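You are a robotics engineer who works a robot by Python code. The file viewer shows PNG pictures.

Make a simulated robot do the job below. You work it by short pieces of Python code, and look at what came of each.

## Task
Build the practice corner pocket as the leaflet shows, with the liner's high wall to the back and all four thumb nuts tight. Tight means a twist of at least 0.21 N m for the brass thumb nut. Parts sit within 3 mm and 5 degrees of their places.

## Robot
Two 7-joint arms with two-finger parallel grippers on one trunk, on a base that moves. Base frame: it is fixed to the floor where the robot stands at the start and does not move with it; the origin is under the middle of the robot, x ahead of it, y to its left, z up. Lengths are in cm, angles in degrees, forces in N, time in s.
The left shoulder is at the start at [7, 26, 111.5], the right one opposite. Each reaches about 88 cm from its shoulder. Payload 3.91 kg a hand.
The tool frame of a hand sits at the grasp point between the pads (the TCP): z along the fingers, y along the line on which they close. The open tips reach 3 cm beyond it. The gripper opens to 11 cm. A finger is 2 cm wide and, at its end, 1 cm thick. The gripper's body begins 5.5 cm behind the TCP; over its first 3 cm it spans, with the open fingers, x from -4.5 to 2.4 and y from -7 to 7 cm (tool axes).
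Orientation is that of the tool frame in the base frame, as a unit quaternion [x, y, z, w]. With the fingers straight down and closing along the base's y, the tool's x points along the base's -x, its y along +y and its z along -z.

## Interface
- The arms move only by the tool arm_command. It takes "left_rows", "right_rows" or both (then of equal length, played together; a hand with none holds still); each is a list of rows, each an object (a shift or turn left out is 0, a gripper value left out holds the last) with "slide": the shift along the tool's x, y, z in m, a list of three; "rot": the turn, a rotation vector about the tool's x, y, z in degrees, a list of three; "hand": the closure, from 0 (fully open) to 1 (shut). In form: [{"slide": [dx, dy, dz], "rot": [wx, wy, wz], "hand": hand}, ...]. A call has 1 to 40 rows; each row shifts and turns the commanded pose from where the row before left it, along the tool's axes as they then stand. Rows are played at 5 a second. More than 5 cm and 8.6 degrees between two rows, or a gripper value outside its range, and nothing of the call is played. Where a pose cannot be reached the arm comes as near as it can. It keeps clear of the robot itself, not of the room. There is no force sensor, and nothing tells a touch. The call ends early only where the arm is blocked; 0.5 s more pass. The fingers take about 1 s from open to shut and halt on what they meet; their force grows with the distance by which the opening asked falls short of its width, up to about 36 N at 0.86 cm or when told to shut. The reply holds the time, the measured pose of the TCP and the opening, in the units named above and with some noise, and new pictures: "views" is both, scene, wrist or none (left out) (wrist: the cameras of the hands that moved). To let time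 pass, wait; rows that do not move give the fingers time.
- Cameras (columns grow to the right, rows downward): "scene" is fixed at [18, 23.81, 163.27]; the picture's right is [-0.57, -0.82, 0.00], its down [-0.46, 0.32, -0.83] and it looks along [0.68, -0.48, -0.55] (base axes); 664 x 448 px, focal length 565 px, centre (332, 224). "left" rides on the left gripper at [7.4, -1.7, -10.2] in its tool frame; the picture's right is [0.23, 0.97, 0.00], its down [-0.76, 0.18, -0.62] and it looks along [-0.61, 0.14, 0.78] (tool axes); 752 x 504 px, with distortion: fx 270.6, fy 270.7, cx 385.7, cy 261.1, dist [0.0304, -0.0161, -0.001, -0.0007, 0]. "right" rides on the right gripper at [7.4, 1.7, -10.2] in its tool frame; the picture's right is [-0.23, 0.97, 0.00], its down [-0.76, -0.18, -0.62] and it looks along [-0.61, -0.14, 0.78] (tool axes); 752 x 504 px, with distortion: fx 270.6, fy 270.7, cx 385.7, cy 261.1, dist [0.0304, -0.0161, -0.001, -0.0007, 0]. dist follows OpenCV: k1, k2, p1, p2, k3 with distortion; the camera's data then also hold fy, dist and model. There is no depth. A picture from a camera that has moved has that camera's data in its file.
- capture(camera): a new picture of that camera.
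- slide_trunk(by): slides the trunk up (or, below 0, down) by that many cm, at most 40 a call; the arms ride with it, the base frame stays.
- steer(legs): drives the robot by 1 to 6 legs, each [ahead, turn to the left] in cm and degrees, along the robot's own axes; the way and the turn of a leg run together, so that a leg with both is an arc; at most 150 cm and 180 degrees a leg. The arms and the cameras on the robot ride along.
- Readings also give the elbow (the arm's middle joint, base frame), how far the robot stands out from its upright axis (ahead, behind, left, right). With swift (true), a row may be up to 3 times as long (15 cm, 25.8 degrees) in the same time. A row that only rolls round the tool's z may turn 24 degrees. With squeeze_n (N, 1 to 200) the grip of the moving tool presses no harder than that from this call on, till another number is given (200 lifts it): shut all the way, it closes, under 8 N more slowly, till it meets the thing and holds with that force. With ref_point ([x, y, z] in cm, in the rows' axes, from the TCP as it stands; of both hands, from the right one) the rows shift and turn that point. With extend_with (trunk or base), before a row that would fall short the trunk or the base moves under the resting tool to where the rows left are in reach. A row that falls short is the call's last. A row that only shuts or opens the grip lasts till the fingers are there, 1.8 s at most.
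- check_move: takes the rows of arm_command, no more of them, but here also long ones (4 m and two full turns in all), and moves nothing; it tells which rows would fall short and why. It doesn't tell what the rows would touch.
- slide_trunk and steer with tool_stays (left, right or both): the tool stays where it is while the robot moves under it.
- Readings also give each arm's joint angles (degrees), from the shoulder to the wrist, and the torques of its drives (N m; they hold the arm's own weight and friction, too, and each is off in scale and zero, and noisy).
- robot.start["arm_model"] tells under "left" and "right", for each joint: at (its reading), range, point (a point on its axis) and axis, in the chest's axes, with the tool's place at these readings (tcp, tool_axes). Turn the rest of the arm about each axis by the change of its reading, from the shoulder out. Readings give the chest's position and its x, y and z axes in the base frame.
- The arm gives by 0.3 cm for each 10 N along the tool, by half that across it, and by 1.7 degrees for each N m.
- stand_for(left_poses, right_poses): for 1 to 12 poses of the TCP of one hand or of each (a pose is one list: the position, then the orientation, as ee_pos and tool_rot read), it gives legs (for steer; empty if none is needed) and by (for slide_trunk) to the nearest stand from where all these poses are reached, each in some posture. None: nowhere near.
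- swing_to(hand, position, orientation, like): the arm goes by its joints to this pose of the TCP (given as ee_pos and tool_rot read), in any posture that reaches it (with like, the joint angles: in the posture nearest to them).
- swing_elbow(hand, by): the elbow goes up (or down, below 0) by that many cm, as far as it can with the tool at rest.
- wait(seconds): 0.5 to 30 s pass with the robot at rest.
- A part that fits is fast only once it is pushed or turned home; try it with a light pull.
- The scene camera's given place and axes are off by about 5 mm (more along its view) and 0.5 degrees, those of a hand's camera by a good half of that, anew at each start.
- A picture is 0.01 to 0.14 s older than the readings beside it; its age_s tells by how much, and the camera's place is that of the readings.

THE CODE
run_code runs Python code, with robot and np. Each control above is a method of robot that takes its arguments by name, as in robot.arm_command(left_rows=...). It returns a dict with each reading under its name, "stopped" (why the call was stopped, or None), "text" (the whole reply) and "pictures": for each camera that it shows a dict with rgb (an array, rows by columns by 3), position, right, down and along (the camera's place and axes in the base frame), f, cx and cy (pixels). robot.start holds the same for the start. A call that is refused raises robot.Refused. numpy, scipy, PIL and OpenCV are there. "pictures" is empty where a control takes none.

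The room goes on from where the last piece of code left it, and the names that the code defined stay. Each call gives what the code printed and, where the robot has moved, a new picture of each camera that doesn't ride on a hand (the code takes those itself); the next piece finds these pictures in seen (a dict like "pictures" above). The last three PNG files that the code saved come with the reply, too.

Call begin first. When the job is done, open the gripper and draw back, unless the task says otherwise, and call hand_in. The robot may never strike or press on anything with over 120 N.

Request:
begin()

```text
The code runs in /workdir/runs/start0.
t: 0.0
left_ee_pos: [38.55, 3.34, 108.24]
left_tool_rot: [0.0, 1.0, 0.0, 0.0]
left_opening: 11.0
left_joint angles: [127.1, 7.6, -87.5, 112.6, -81.1, 36.5, -161.2]
left_joint torques: [16.98, 3.68, 6.24, -3.58, 0.04, 0.09, -0.08]
left_elbow: [37.3, 27.85, 134.69]
right_ee_pos: [47.71, -41.6, 116.04]
right_tool_rot: [0.0, 1.0, 0.001, 0.0]
right_opening: 11.01
right_joint angles: [-24.2, 146.7, 31.9, 91.0, -81.4, 49.5, 123.5]
right_joint torques: [14.39, 8.31, 4.14, -5.12, 0.2, 0.16, 0.16]
right_elbow: [22.77, -45.36, 140.07]
trunk travel left (down, up): [-62.5, 31.5]
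robot x, y, heading: [-0.21, -0.01, -0.2]
stands out: [53.0, 28.4, 34.2, 53.7]
chest position: [-0.07, 0.03, 111.49]
chest axes: [[1.0, 0.0, -0.0002], [0.0, 1.0, 0.0001], [0.0002, -0.0001, 1.0]]
at 0 s; pictures: scene
```

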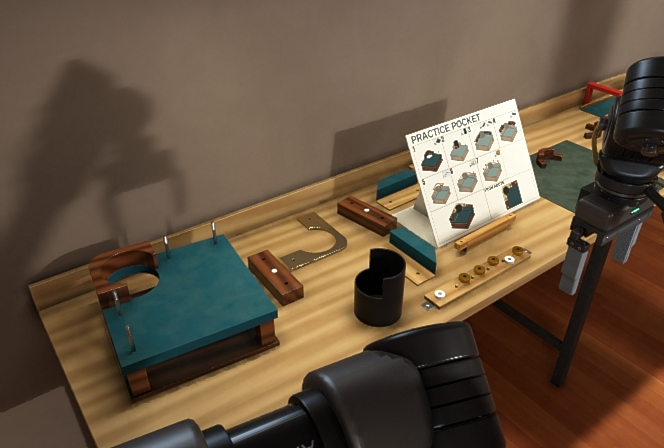

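```python
from PIL import Image
import cv2, json
print(robot.start.keys())
print(robot.start['arm_model'])
for c in ['scene','left','right']:
    r=robot.capture(camera=c)
    p=r['pictures'][c]
    print(c,{k:v for k,v in p.items() if k!='rgb'})
    im=Image.fromarray(p['rgb'])
    if c=='scene': im=im.resize((1328,896),Image.LANCZOS)
    im.save(f'{c}.png')
print(r['text'])
```

```text
dict_keys(['stopped', 'text', 't', 'left_ee_pos', 'left_tool_rot', 'left_opening', 'left_joint angles', 'left_joint torques', 'left_elbow', 'right_ee_pos', 'right_tool_rot', 'right_opening', 'right_joint angles', 'right_joint torques', 'right_elbow', 'trunk travel left (down, up)', 'robot x, y, heading', 'stands out', 'chest position', 'chest axes', 'pictures', 'arm_model'])
{'left': {'at': [127.06, 7.61, -87.52, 112.58, -81.14, 36.54, -161.22], 'range': [[-66.0, 170.0], [-23.0, 147.0], [-147.0, 147.0], [2.0, 144.0], [-84.0, 84.0], [-115.0, 115.0], [-172.0, 172.0]], 'point': [[6.98, 18.8, 0.01], [6.98, 26.03, 0.0], [15.96, 27.54, 6.79], [37.16, 27.97, 22.97], [34.17, 4.77, 21.94], [38.54, 3.29, 15.71], [38.54, 3.29, 10.21]], 'axis': [[0.0, -1.0, 0.0001], [-0.6027, 0.0001, 0.7979], [-0.7909, -0.1325, -0.5974], [0.6067, -0.0431, -0.7937], [-0.7608, 0.258, -0.5955], [0.3211, 0.947, 0.0], [-0.0002, 0.0, 1.0]], 'slides': [False, False, False, False, False, False, False], 'tcp': [38.55, 3.29, -3.29], 'tool_axes': [[-1.0, -0.0008, -0.0002], [-0.0008, 1.0, 0.0], [0.0002, 0.0, -1.0]]}, 'right': {'at': [-24.25, 146.68, 31.87, 90.97, -81.4, 49.49, 123.47], 'range': [[-66.0, 170.0], [-23.0, 147.0], [-147.0, 147.0], [2.0, 144.0], [-84.0, 84.0], [-115.0, 115.0], [-172.0, 172.0]], 'point': [[6.98, -18.76, 0.01], [6.98, -26.0, 0.01], [10.88, -32.23, 8.66], [22.74, -45.41, 28.59], [44.44, -36.64, 28.69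], [47.69, -41.56, 23.66], [47.69, -41.56, 18.16]], 'axis': [[0.0, -1.0, 0.0001], [-0.9118, 0.0001, 0.4106], [0.3431, -0.5492, 0.762], [-0.29, 0.7097, 0.6421], [0.3581, -0.5417, 0.7605], [0.8342, 0.5515, 0.0], [0.0002, -0.0002, -1.0]], 'slides': [False, False, False, False, False, False, False], 'tcp': [47.7, -41.56, 4.66], 'tool_axes': [[-1.0, 0.0, -0.0002], [0.0, 1.0, -0.0002], [0.0002, -0.0002, -1.0]]}}
scene {'position': array([ 18.  ,  23.81, 163.27]), 'right': array([-0.5724, -0.8199,  0.    ]), 'down': array([-0.455 ,  0.3177, -0.8319]), 'along': array([ 0.6821, -0.4762, -0.5549]), 'f': 565.4, 'cx': 332.0, 'cy': 224.0, 'age_s': 0.039}
left {'position': array([ 31.08,   1.4 , 118.43]), 'right': array([-0.2287,  0.9735, -0.0017]), 'down': array([0.7607, 0.1798, 0.6237]), 'along': array([ 0.6074,  0.1413, -0.7817]), 'f': 270.6, 'cx': 385.7, 'cy': 261.1, 'fy': 270.7, 'dist': array([ 0.0304, -0.0161, -0.001 , -0.0007,  0.    ]), 'model': 'radial', 'age_s': 0.044}
right {'position': array([ 40.4 , -39.9 , 126.47]), 'right': array([2.272e-01, 9.738e-01, 5.000e-04]), 'down': array([ 0.7617, -0.178 ,  0.6231]), 'along': array([ 0.6069, -0.1412, -0.7822]), 'f': 270.6, 'cx': 385.7, 'cy': 261.1, 'fy': 270.7, 'dist': array([ 0.0304, -0.0161, -0.001 , -0.0007,  0.    ]), 'model': 'radial', 'age_s': 0.019}
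taken
at 0 s; pictures: scene.png, left.png, right.png
```

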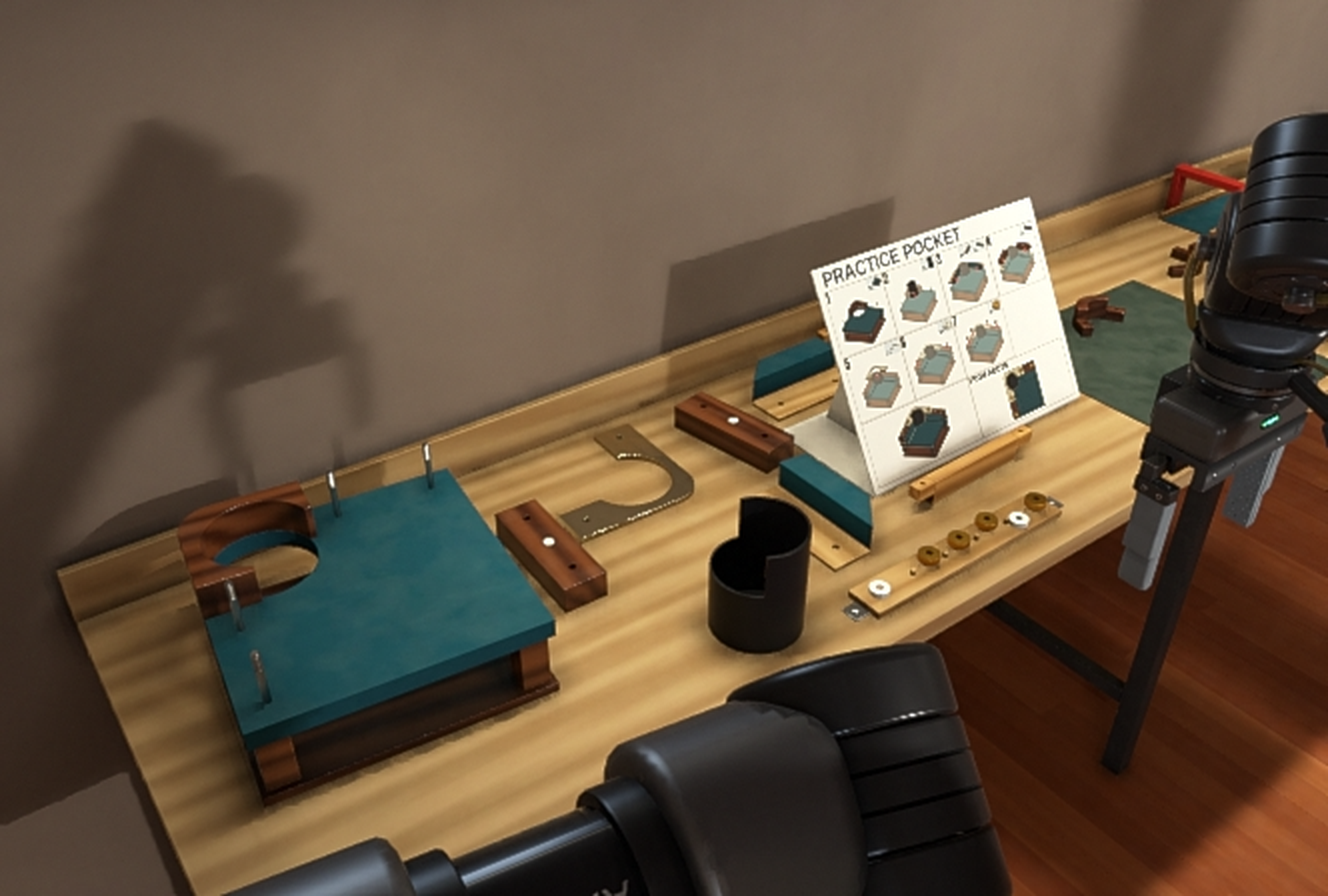

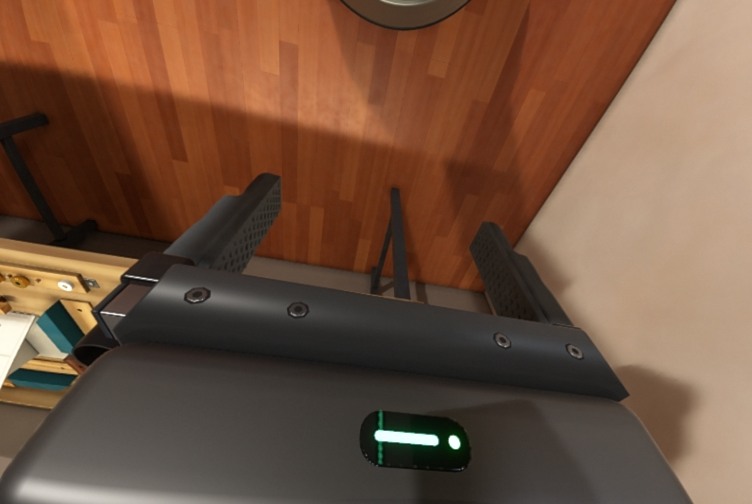

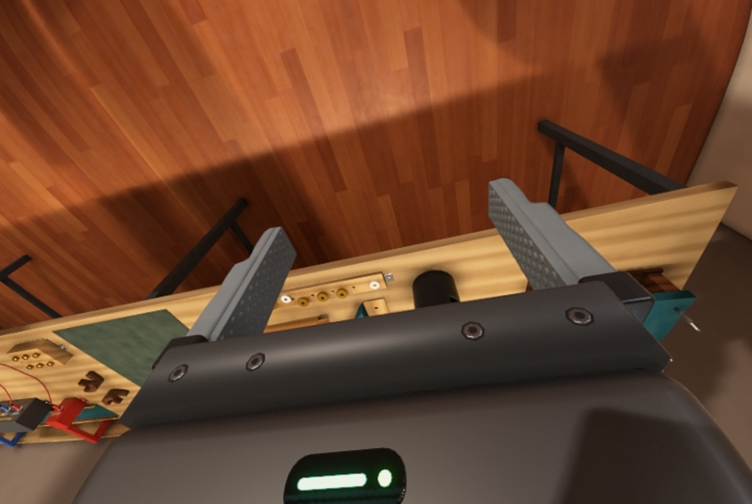

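```python
from scipy.spatial.transform import Rotation as Rot
import time
np.set_printoptions(precision=2,suppress=True,linewidth=160)
def ray(p,u,v):
    if 'dist' in p:
        K=np.array([[p['f'],0,p['cx']],[0,p['fy'],p['cy']],[0,0,1.]])
        x,y=cv2.undistortPoints(np.array([[[u,v]]],float),K,np.array(p['dist'],float))[0,0]
    else:
        x=(u-p['cx'])/p['f'];y=(v-p['cy'])/p['f']
    d=x*np.array(p['right'])+y*np.array(p['down'])+np.array(p['along'])
    return np.array(p['position'],float),d/np.linalg.norm(d)
def onz(p,u,v,z):
    o,d=ray(p,u,v); return o+d*(z-o[2])/d[2]
def tri(*obs):
    A=np.zeros((3,3));b=np.zeros(3);rs=[]
    for p,u,v in obs:
        o,d=ray(p,u,v);M=np.eye(3)-np.outer(d,d);A+=M;b+=M@o;rs.append((o,M))
    X=np.linalg.solve(A,b)
    return X,np.array([np.linalg.norm(M@(X-o)) for o,M in rs])
def proj(p,X):
    X=np.asarray(X,float);sh=X.shape[:-1]
    D=X.reshape(-1,3)-np.array(p['position'])
    z=D@np.array(p['along']);x=D@np.array(p['right'])/z;y=D@np.array(p['down'])/z
    if 'dist' in p:
        k1,k2,p1,p2,k3=p['dist'];r2=x*x+y*y;s=1+k1*r2+k2*r2**2+k3*r2**3
        x,y=x*s+2*p1*x*y+p2*(r2+2*x*x),y*s+p1*(r2+2*y*y)+2*p2*x*y
    return np.stack([p['f']*x+p['cx'],p.get('fy',p['f'])*y+p['cy']],-1).reshape(sh+(2,))
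P={}
def cap(c,name=None):
    r=robot.capture(camera=c);p=r['pictures'][c]
    if name:P[name]=p
    return p
S0=cap('scene','S0');R0=cap('right','R0');L0=cap('left','L0')
print(tri((S0,439.5,294),(R0,374,285)))
print(tri((S0,509.5,259.5),(R0,286,299)))
print(tri((S0,427.5,305.5),(R0,389,277)))
print(robot.capture(camera='scene').keys())
```

```text
(array([ 85.2 , -53.31,  77.58]), array([0.1, 0.1]))
(array([ 84.62, -76.59,  77.78]), array([0.09, 0.09]))
(array([ 84.72, -49.36,  76.3 ]), array([0.22, 0.22]))
dict_keys(['stopped', 'text', 'taken', 'pictures'])
at 0 s; pictures: none, as the robot has not moved
```

```python
pts={'tblcornerback':(75,620,75.5),'tblfront1':(930,638,75.5),'tblfront2':(1135,520,75.5),'tblleft':(190,890,75.5),
'basefrontL':(265,803,75.5),'basefrontR':(558,692,75.5),'railA':(548,541,79),'railB':(733,421,79),'liner':(757,625,75.5),'iron1':(620,437,76),'iron2':(587,519,76),
'cush1':(836,547,76),'cush2':(776,405,76),'leafBL':(875,493,75.5),'leafBR':(1080,398,75.5),'wood1':(920,487,78),'wood2':(1024,432,78),'wallbase':(700,372,75.5)}
for k,(u,v,z) in pts.items(): print(k,onz(S0,u/2,v/2,z))
im=Image.fromarray(S0['rgb']).crop((390,85,560,260)).resize((1020,1050),Image.BICUBIC);im.save('a.png')
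```

```text
tblcornerback [135.34  23.71  75.5 ]
tblfront1 [ 77.51 -53.98  75.5 ]
tblfront2 [ 77.88 -91.34  75.5 ]
tblleft [92.22 22.98 75.5 ]
basefrontL [97.72 14.44 75.5 ]
basefrontR [ 94.2  -15.72  75.5 ]
railA [113.1  -25.67  79.  ]
railB [121.64 -60.27  79.  ]
liner [ 90.23 -39.46  75.5 ]
iron1 [131.12 -47.59  76.  ]
iron2 [117.54 -33.75  76.  ]
cush1 [ 95.19 -55.86  76.  ]
cush2 [125.19 -71.17  76.  ]
leafBL [101.17 -68.22  75.5 ]
leafBR [ 101.29 -110.34   75.5 ]
wood1 [ 96.44 -71.29  78.  ]
wood2 [ 97.49 -92.64  78.  ]
wallbase [140.15 -68.3   75.5 ]
at 0 s; pictures: a.png
```

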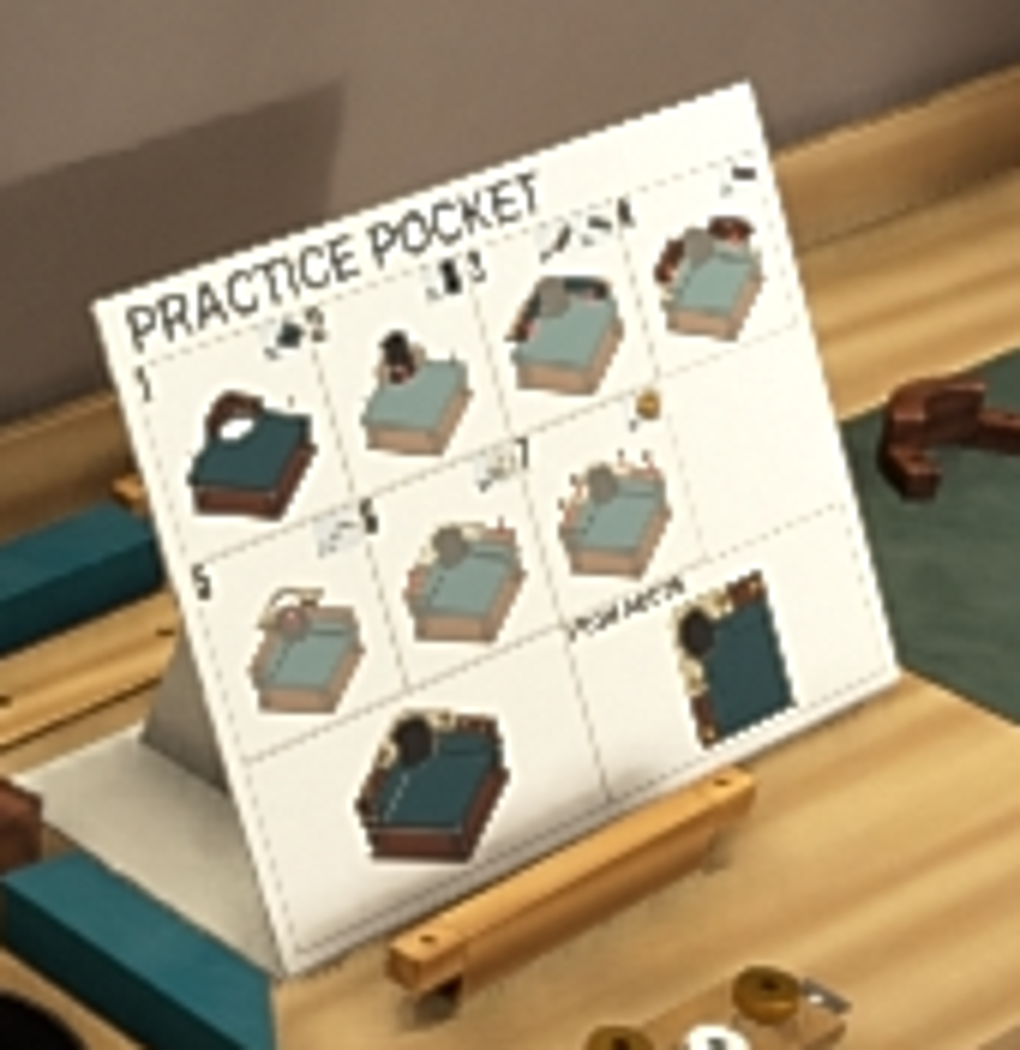

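```python
ST={'r':robot.start}
def upd(r):
    if 'left_ee_pos' in r: ST['r']=r
    return r
def pose(h):
    r=ST['r'];return np.array(r[h+'_ee_pos'],float),Rot.from_quat(r[h+'_tool_rot'])
def info():
    r=ST['r']
    for h in ['left','right']:
        print(h,np.array(r[h+'_ee_pos']),np.round(r[h+'_tool_rot'],4).tolist(),'open',r[h+'_opening'],'q',r[h+'_joint angles'],'elb',r[h+'_elbow'])
    print('t',r['t'],'base',r['robot x, y, heading'],'chest',r['chest position'],'out',r['stands out'],'stopped',r['stopped'])
def mkrows(p0,R0,p1,R1,step=3.0,astep=7.0,hand=None,nmin=1):
    p0=np.array(p0,float);p1=np.array(p1,float)
    rv=(R0.inv()*R1).as_rotvec()
    n=int(max(nmin,np.ceil(np.linalg.norm(p1-p0)/step-1e-9),np.ceil(np.degrees(np.linalg.norm(rv))/astep-1e-9)))
    rows=[]
    for i in range(n):
        Ri=R0*Rot.from_rotvec(rv*i/n)
        row={'slide':(Ri.inv().apply((p1-p0)/n)/100).tolist(),'rot':np.degrees(rv/n).tolist()}
        if hand is not None: row['hand']=float(hand)
        rows.append(row)
    return rows
def play(h,rows,**kw):
    r=None
    for i in range(0,len(rows),40):
        r=upd(robot.arm_command(**{h+'_rows':rows[i:i+40]},**kw))
        if r['stopped']:
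            print('STOPPED',r['stopped']);break
    return r
def move(h,p=None,R=None,step=3.0,astep=7.0,hand=None,**kw):
    p0,R0=pose(h)
    p=p0 if p is None else np.array(p,float);R=R0 if R is None else R
    r=play(h,mkrows(p0,R0,p,R,step,astep,hand),**kw)
    p1,R1=pose(h)
    e=np.linalg.norm(p1-p);ea=np.degrees((R1.inv()*R).magnitude())
    if e>0.3 or ea>1.5: print('move err',p1-p,round(ea,2))
    return r
def chk(h,p,R):
    p0,R0=pose(h)
    rows=mkrows(p0,R0,p,R,10,20)
    return robot.check_move(**{h+'_rows':rows})['text']
def down(yaw=0,tilt=0):
    # yaw 0: tool x along -x (camera on the -x side). tilt>0: fingers lean away from the camera side (toward +x for yaw 0)
    return Rot.from_euler('z',yaw,degrees=True)*Rot.from_euler('y',-tilt,degrees=True)*Rot.from_quat([0,1,0,0])
def save(p,name,crop=None,s=1,rot=False):
    im=Image.fromarray(p['rgb'])
    if crop: im=im.crop(crop)
    if s!=1: im=im.resize((int(im.width*s),int(im.height*s)),Image.BICUBIC)
    if rot: im=im.rotate(180)
    im.save(name)
print(down(0,30).as_matrix())
for z in [0,10,20,30]: print(onz(L0,405,28,z))
print(robot.stand_for(left_poses=[[128,0,85,0,1,0,0],[100,12,85,0,1,0,0]])['text'])
print(robot.stand_for(right_poses=[[126,-75,80,0,1,0,0]])['text'])
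```

```text
[[-0.87  0.    0.5 ]
 [ 0.    1.    0.  ]
 [-0.5   0.   -0.87]]
[26.25  6.62  0.  ]
[26.65  6.18 10.  ]
[27.06  5.74 20.  ]
[27.47  5.3  30.  ]
legs: [[0.0, -24.0], [73.87, 0.0], [0.0, 24.0]]
by: 0.0
legs: [[0.0, -29.1], [77.22, 0.0], [0.0, 29.1]]
by: 0.0
at 0 s; pictures: scene
```

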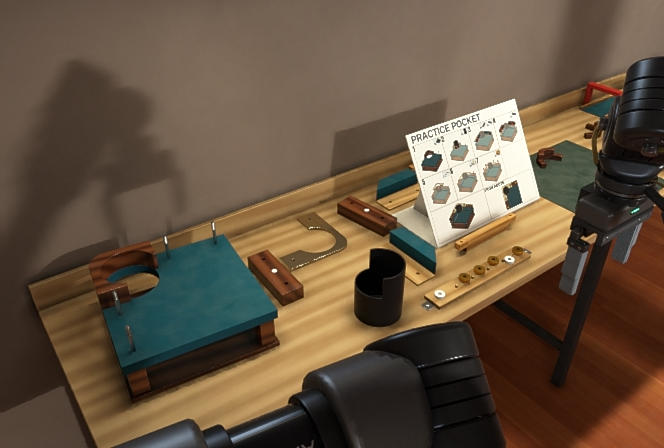

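```python
AM=robot.start['arm_model']
def fk(h,q,full=False):
    m=AM[h];R=np.eye(3);t=np.zeros(3);pts=[];axs=[]
    for i in range(7):
        a=np.array(m['axis'][i]);a=a/np.linalg.norm(a);c=np.array(m['point'][i])
        pts.append(R@c+t);axs.append(R@a)
        Ri=Rot.from_rotvec(a*np.radians(q[i]-m['at'][i])).as_matrix()
        t=t+R@(c-Ri@c);R=R@Ri
    p=R@np.array(m['tcp'])+t;T=R@np.array(m['tool_axes']).T
    return (p,T,np.array(pts),np.array(axs)) if full else (p,T)
print(fk('right',[0]*7,True))
upd(robot.wait(seconds=0.5));info()
p,R=pose('right')
print(chk('right',[50,-41,116],down(0,-50)))
print(chk('right',[45,-41,110],down(-150,0)))
print(chk('right',[45,-41,110],down(150,0)))
```

```text
(array([  7.  , -26.01, -87.79]), array([[-1.,  0.,  0.],
       [ 0.,  1., -0.],
       [-0., -0., -1.]]), array([[  6.98, -18.76,   0.01],
       [  6.98, -26.  ,   0.01],
       [  6.99, -26.01, -11.34],
       [ 10.09, -26.01, -37.84],
       [  7.  , -26.01, -61.03],
       [  6.99, -26.01, -68.79],
       [  7.  , -26.01, -74.29]]), array([[ 0., -1.,  0.],
       [-1.,  0., -0.],
       [ 0., -0., -1.],
       [-0., -1.,  0.],
       [-1.,  0., -0.],
       [-0., -1.,  0.],
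       [ 0., -0., -1.]]))
left [ 38.55   3.34 108.24] [-0.001, 1.0, 0.0, 0.0] open 11.0 q [127.1, 7.6, -87.5, 112.6, -81.1, 36.5, -161.2] elb [37.3, 27.85, 134.69]
right [ 47.71 -41.6  116.03] [0.0, 1.0, 0.001, 0.0] open 11.01 q [-24.3, 146.7, 31.9, 91.0, -81.4, 49.5, 123.5] elb [22.77, -45.36, 140.07]
t 0.5 base [-0.21, -0.01, -0.2] chest [-0.07, 0.03, 111.49] out [53.0, 28.4, 34.2, 53.7] stopped None
right hand would fall short: row 1, 2, 3 (row 1: joint 2, 5 at its end (1 is at the shoulder); short by 0.8 cm and 15.0 degrees; the last pose is in reach with the trunk moved by 5.0 cm; with extend_with the robot looks for a place from which the rows are in reach)
right hand would fall short: row 3, 4, 5, 6, 7, 8 (row 3: joint 5, 7 at its end (1 is at the shoulder); short by 0.5 cm and 10.0 degrees; another posture of the arm reaches the last pose; with extend_with the robot looks for a place from which the rows are in reach)
every row is in reach
at 1 s; pictures: scene
```

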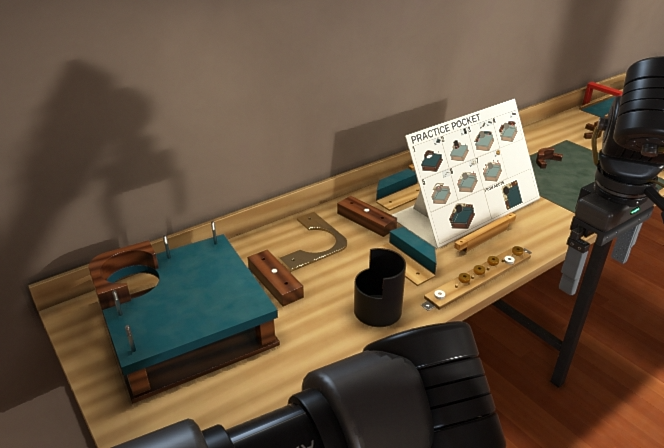

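```python
move('right',[45,-41,110],down(150,0),astep=8)
info()
p=cap('right','R1');save(p,'a.png',s=1.5)
```

```text
left [ 38.57   3.35 108.23] [0.0, 1.0, 0.0, 0.0] open 11.0 q [127.0, 7.6, -87.6, 112.6, -81.1, 36.5, -161.2] elb [37.13, 27.94, 134.62]
right [ 45.11 -40.91 109.99] [0.966, -0.26, -0.001, 0.003] open 11.01 q [-21.9, 141.5, 28.3, 107.4, -68.9, 42.6, -11.0] elb [21.12, -48.3, 138.62]
t 4.8 base [-0.21, -0.01, -0.2] chest [-0.07, 0.06, 111.54] out [53.1, 28.4, 34.2, 56.7] stopped None
at 5 s; pictures: scene, a.png
```

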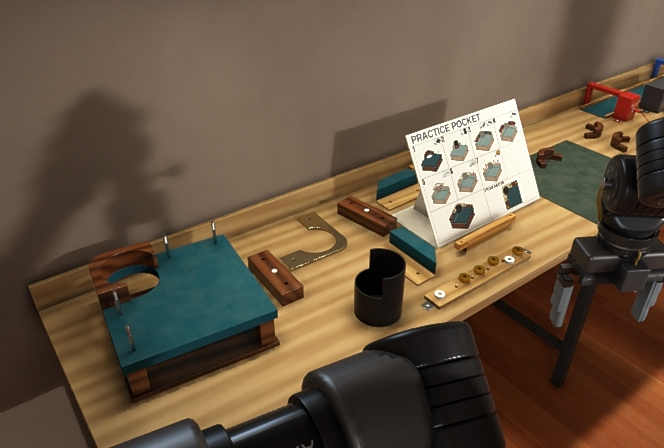

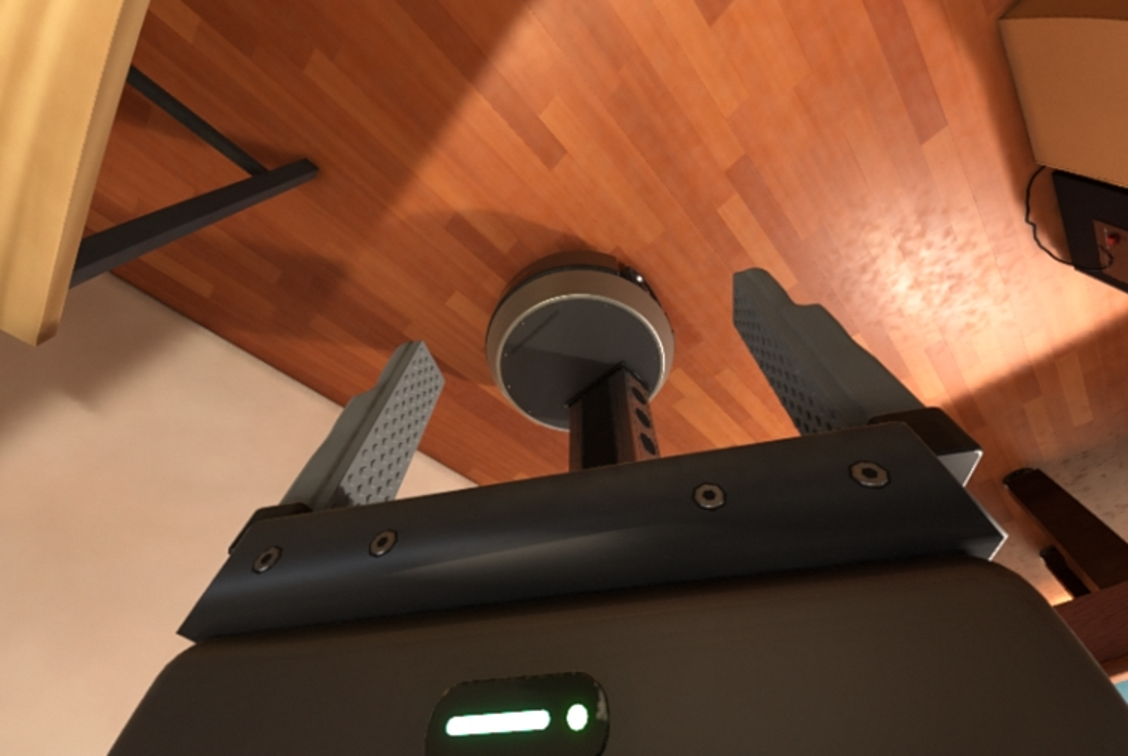

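```python
print('legs',onz(R0,543,125,0),onz(R0,243,203,0),onz(S0,557,384,0),onz(P['R1'],312/1.5,168/1.5,0))
for uv in [(580,292),(495,350),(665,340),(570,402),(625,368),(650,392)]:
    print(uv,onz(P['R1'],uv[0]/1.5,uv[1]/1.5,25),onz(P['R1'],uv[0]/1.5,uv[1]/1.5,32))
print(chk('right',[45,-41,110],down(150,25)))
move('right',[45,-41,110],down(140,30),astep=8)
p=cap('right','R2');save(p,'a.png',s=1.5,rot=True)
```

```text
legs [82.08 18.83 -0.  ] [  85.54 -124.52    0.  ] [  85.26 -123.4     0.  ] [82.22 18.36 -0.  ]
(580, 292) [ 18.1  -16.62  25.  ] [ 20.49 -18.78  32.  ]
(495, 350) [21.77 12.15 25.  ] [23.88  7.88 32.  ]
(665, 340) [ -7.98 -23.88  25.  ] [ -3.68 -25.5   32.  ]
(570, 402) [-5.96 10.15 25.  ] [-1.81  6.02 32.  ]
(625, 368) [ -7.7 -10.1  25. ] [ -3.42 -12.74  32.  ]
(650, 392) [-19.69  -9.97  25.  ] [-14.53 -12.62  32.  ]
right hand would fall short: row 2 (row 2: joint 2, 5 at its end (1 is at the shoulder); short by 0.1 cm and 4.0 degrees; another posture of the arm reaches the last pose; with extend_with the robot looks for a place from which the rows are in reach)
move err [-0.4  -0.03 -0.1 ] 4.18
at 6 s; pictures: scene, a.png
```

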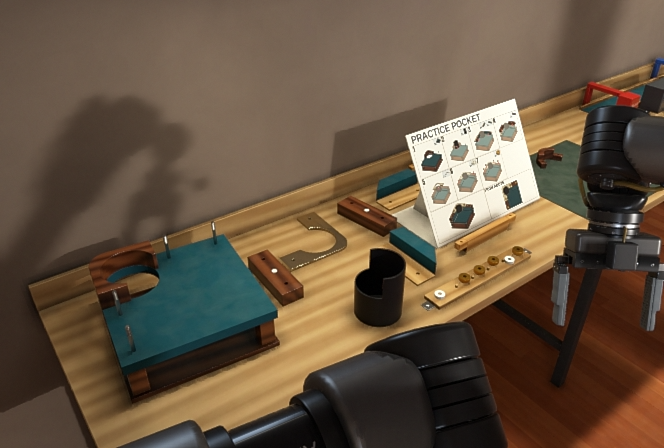

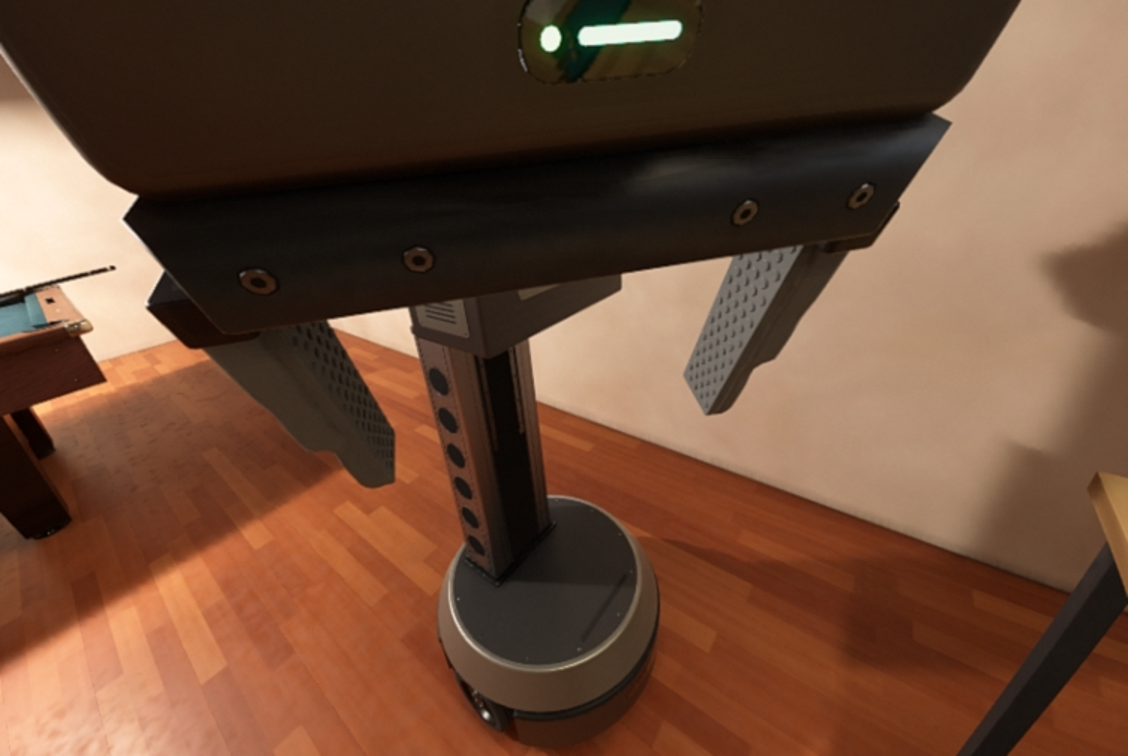

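```python
def ony(p,u,v,y):
    o,d=ray(p,u,v); return o+d*(y-o[1])/d[1]
print('leaf top',ony(S0,406,135,-68.2),ony(S0,515,99,-110.3))
move('right',[45,-38,112],down(0,0),astep=8)
upd(robot.slide_trunk(by=10))
tx,ty=45,-55
a=np.degrees(np.arctan2(ty,tx));d=np.hypot(tx,ty)
r=upd(robot.steer(legs=[[0,a],[d,0],[0,-a]]))
info()
print({k:v for k,v in r['pictures']['scene'].items() if k!='rgb'})
```

```text
leaf top [116.59 -68.2  101.7 ] [ 116.69 -110.3   101.98]
left [ 85.31 -49.92 118.13] [-0.022, 1.0, -0.001, -0.001] open 11.0 q [126.9, 7.6, -87.5, 112.6, -81.2, 36.4, -161.2] elb [82.94, -25.41, 144.46]
right [ 93.52 -90.91 121.99] [-0.022, 1.0, 0.0, 0.0] open 11.01 q [-23.7, 142.0, 36.9, 106.9, -74.4, 43.9, 140.9] elb [70.64, -101.6, 148.9]
t 20.7 base [47.17, -54.84, 2.3] chest [46.95, -54.71, 121.55] out [50.5, 28.4, 34.1, 56.3] stopped None
{'position': array([ 18.  ,  23.81, 163.27]), 'right': array([-0.57, -0.82,  0.  ]), 'down': array([-0.46,  0.32, -0.83]), 'along': array([ 0.68, -0.48, -0.55]), 'f': 565.4, 'cx': 332.0, 'cy': 224.0, 'age_s': 0.034}
at 21 s; pictures: scene
```

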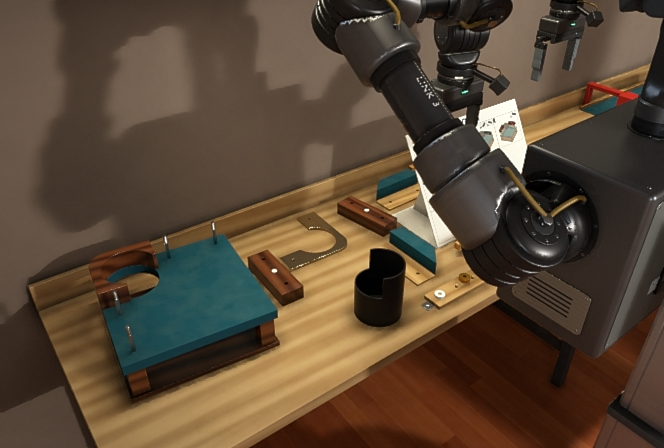

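```python
CAM={'right':np.array([7.4,1.7,-10.2]),'left':np.array([7.4,-1.7,-10.2])}
def campose(h,c,R): return np.array(c,float)-R.apply(CAM[h])
R=down(0,42);t=campose('right',[86,-89,103],R);print(t,chk('right',t,R))
move('right',t,R);info()
p=cap('right','leaf0');save(p,'a.png',s=2,rot=True)
```

```text
[ 98.32 -90.7  100.37] every row is in reach
move err [-0.33  0.07 -0.02] 0.19
left [ 85.31 -49.88 118.13] [-0.021, 1.0, 0.0, 0.0] open 11.0 q [126.8, 7.6, -87.6, 112.7, -81.1, 36.3, -161.1] elb [83.08, -24.97, 144.59]
right [ 97.99 -90.63 100.35] [0.001, 0.933, -0.001, 0.359] open 11.01 q [-52.0, 121.7, 35.4, 135.1, -44.8, -39.8, 153.6] elb [74.67, -111.04, 132.86]
t 22.8 base [47.17, -54.84, 2.2] chest [46.87, -54.61, 121.59] out [52.6, 28.4, 34.2, 65.2] stopped None
at 23 s; pictures: scene, a.png
```

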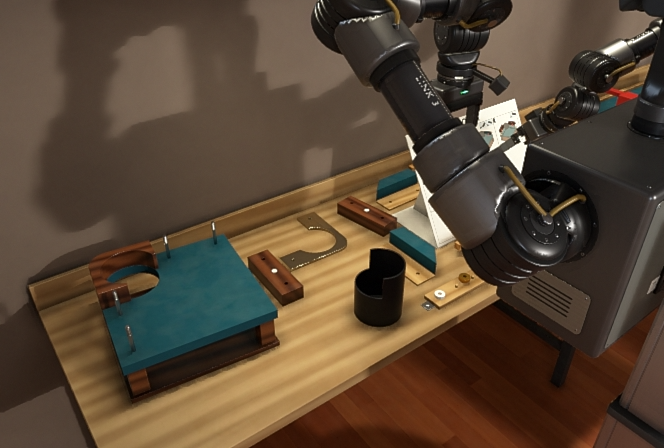

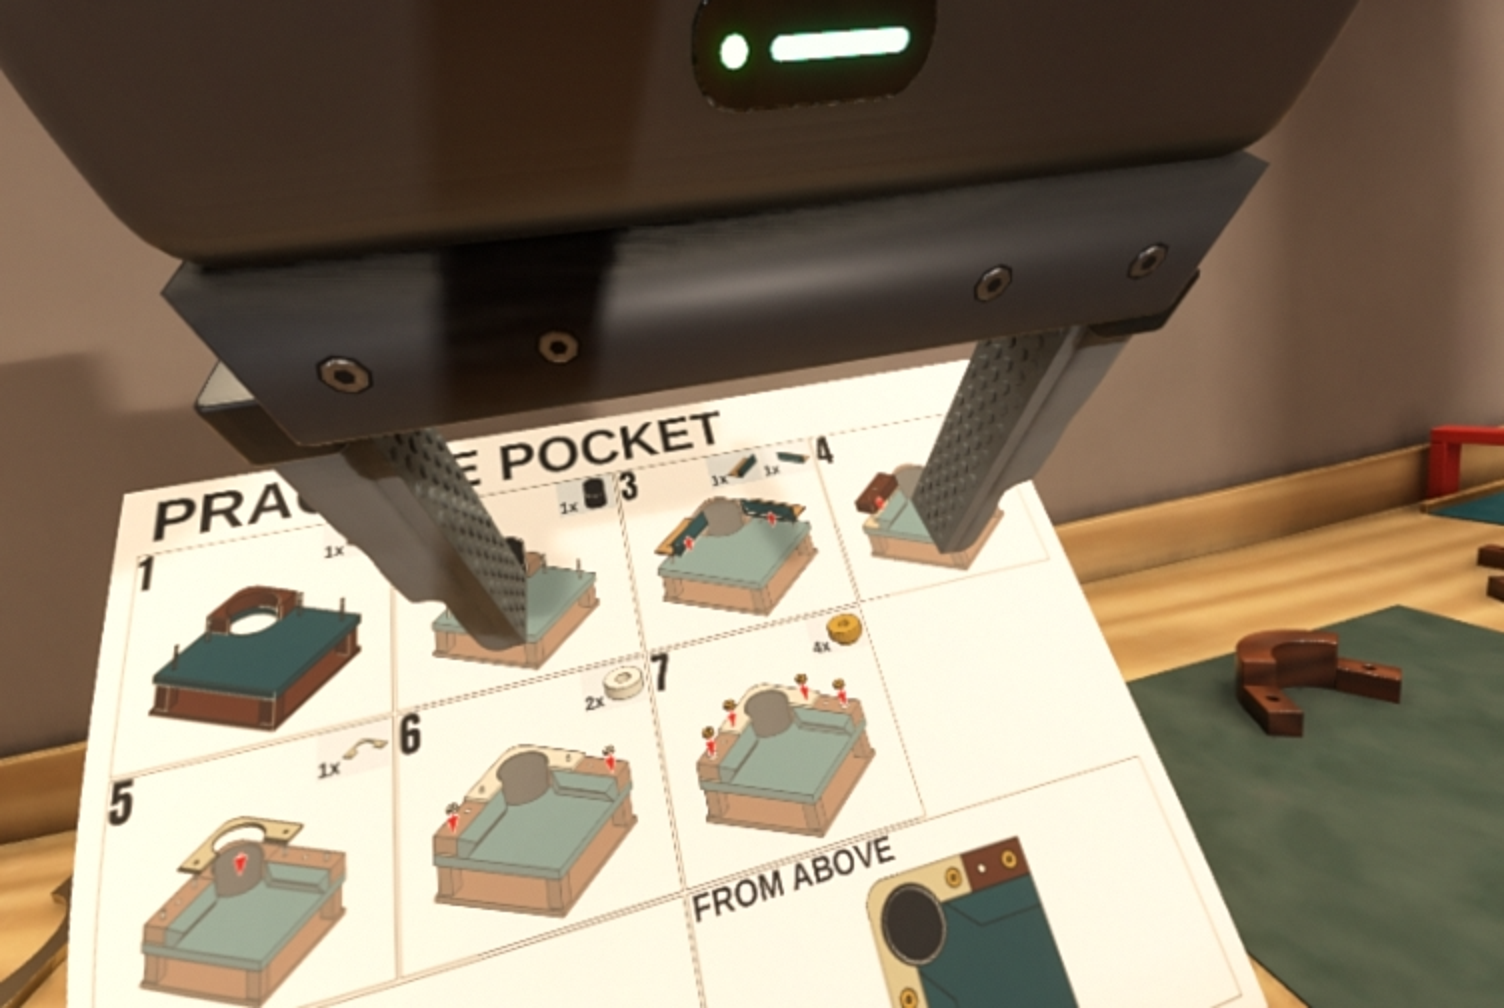

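```python
def rect(p,o,ex,ey,w,hh,res):
    # image of plane: origin o, right ex, down ey, size w x hh cm, res px/cm
    u,v=np.meshgrid((np.arange(int(w*res))+.5)/res,(np.arange(int(hh*res))+.5)/res)
    X=np.array(o)+u[...,None]*np.array(ex)+v[...,None]*np.array(ey)
    uv=proj(p,X).astype(np.float32)
    return cv2.remap(p['rgb'],uv[...,0],uv[...,1],cv2.INTER_CUBIC)
n=np.array([-0.863,0,0.505]);up=np.array([0.505,0,0.863]);LO=np.array([116.6,-68.2,101.8])
R=down(0,50)
ims=[]
for k,(a,b) in enumerate([(14,7),(30,7),(28,22)]):
    c=LO+np.array([0,-a,0])-up*b
    cam=c+n*18.0-up*2
    t=campose('right',cam,R);tip=t+R.apply([0,0,3]);print(t,'tip clearance',(tip-LO)@n)
    move('right',t,R);p=cap('right',f'leaf{k+1}')
    Image.fromarray(rect(p,c+np.array([0,15,0])+up*8,[0,-1,0],-up,30,20,45)).save(f'l{k}.png')
```

```text
[109.09 -83.9  102.24] tip clearance 3.7427357665508185
move err [ 0.29 -0.01  0.28] 0.23
[109.09 -99.9  102.24] tip clearance 3.7427357665508185
move err [ 0.35 -0.18 -0.42] 0.33
[101.52 -97.9   89.29] tip clearance 3.7427357665508283
move err [-0.39  0.18  0.35] 0.4
at 28 s; pictures: scene, l0.png, l1.png, l2.png
```

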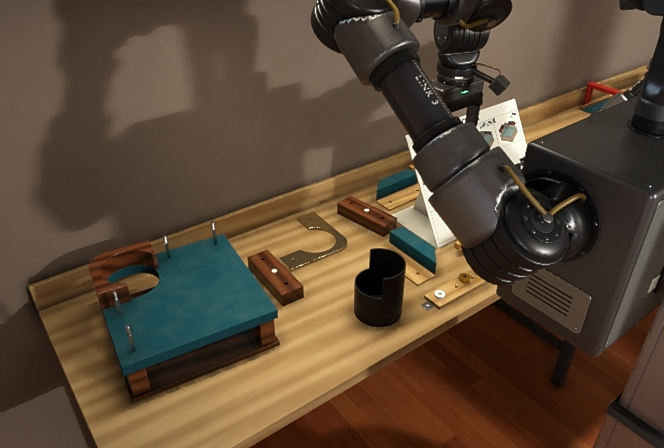

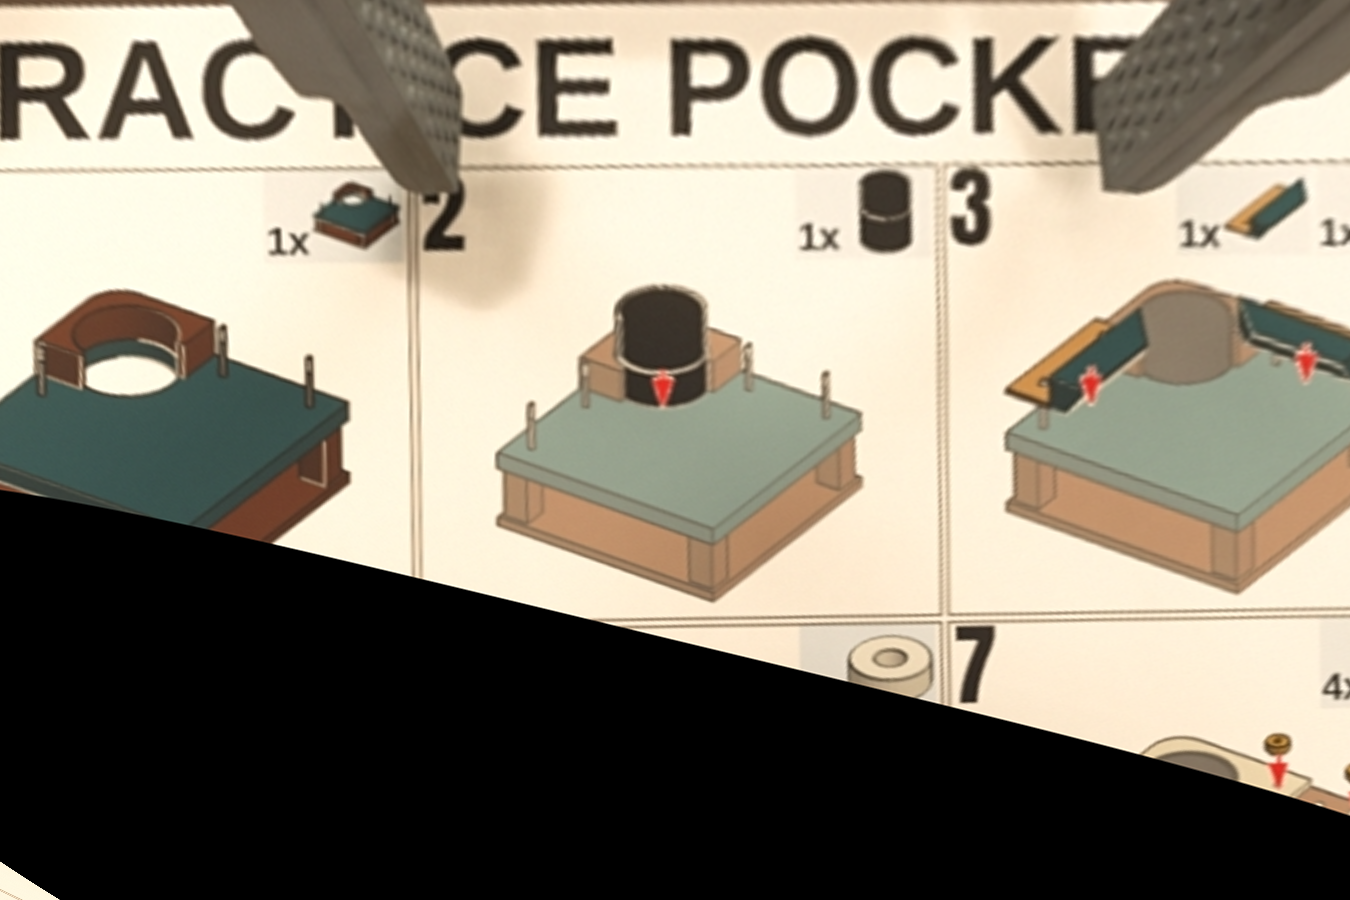

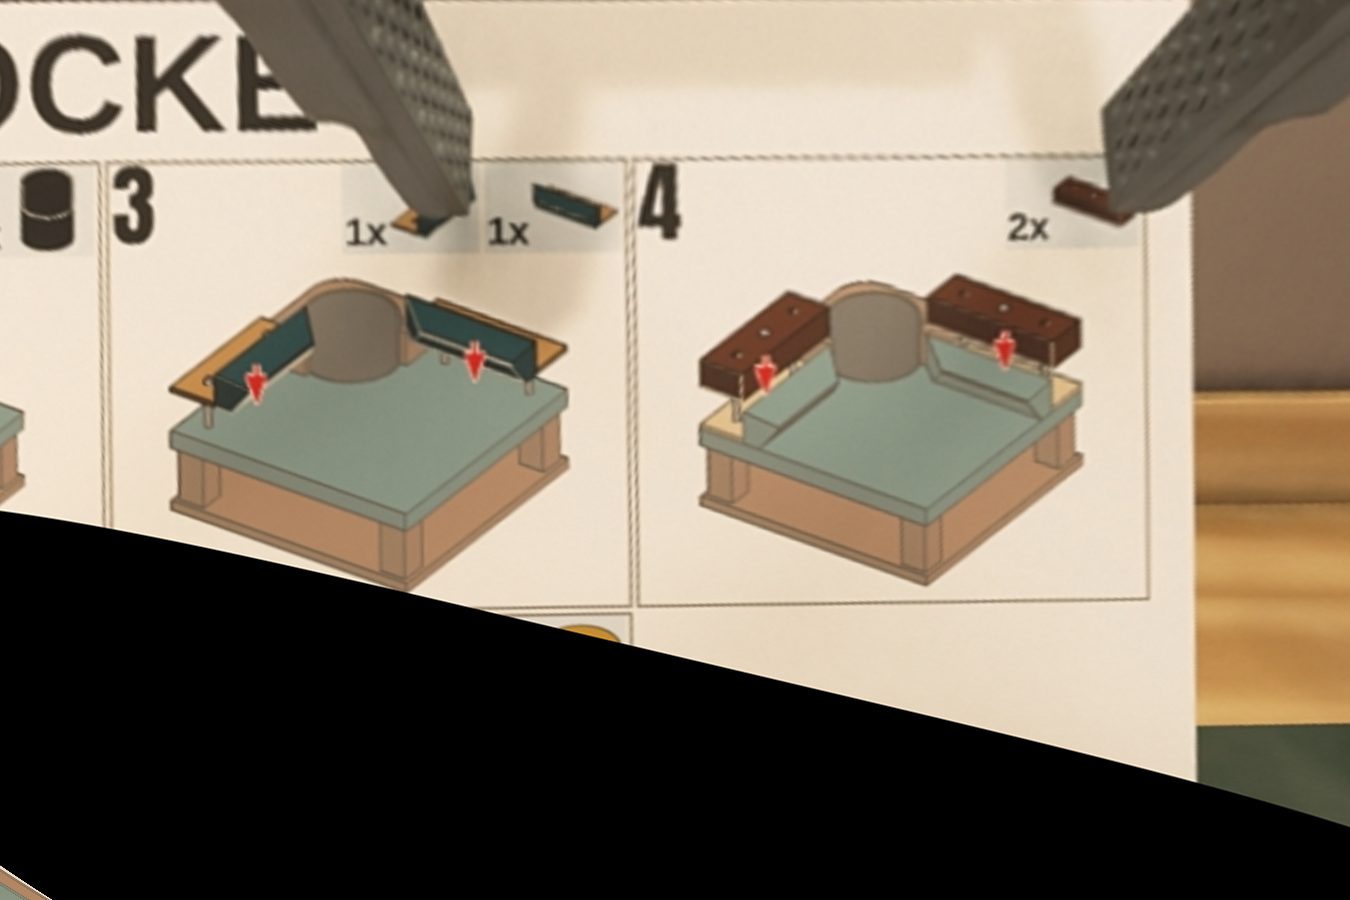

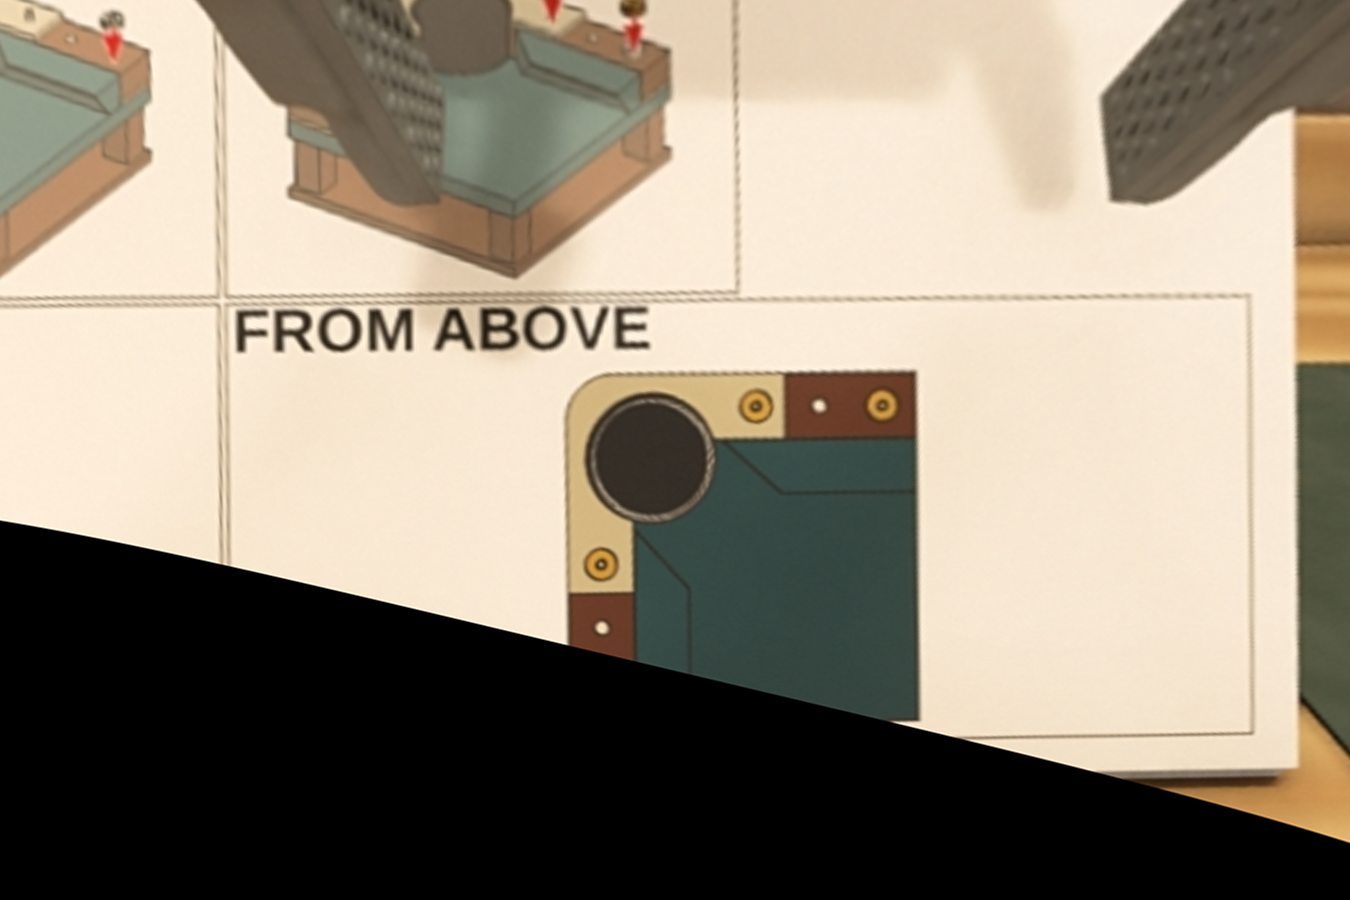

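```python
for k,(a,b) in enumerate([(21,15),(9,15),(12,23)]):
    c=LO+np.array([0,-a,0])-up*b
    cam=c+n*18.0-up*2
    t=campose('right',cam,R);tip=t+R.apply([0,0,3]);print(t,'tip clearance',(tip-LO)@n)
    move('right',t,R,step=2);a1=pose('right')[0];upd(robot.wait(seconds=0.5));print(a1-t,pose('right')[0]-t)
    p=cap('right',f'leaf{k+4}')
    Image.fromarray(rect(p,c+np.array([0,13,0])+up*7,[0,-1,0],-up,26,15,55)).save(f'l{k}.png')
```

```text
[105.05 -90.9   95.33] tip clearance 3.7427357665508305
[ 0.14  0.05 -0.11] [ 0.14  0.07 -0.11]
[105.05 -78.9   95.33] tip clearance 3.7427357665508305
move err [ 0.06 -2.17  0.02] 0.34
[ 0.06 -2.17  0.02] [ 0.06 -2.16  0.02]
[101.01 -81.9   88.43] tip clearance 3.742735766550825
move err [3.7  0.6  6.51] 0.26
[3.7  0.6  6.51] [3.68 0.62 6.51]
at 33 s; pictures: scene, l0.png, l1.png, l2.png
```

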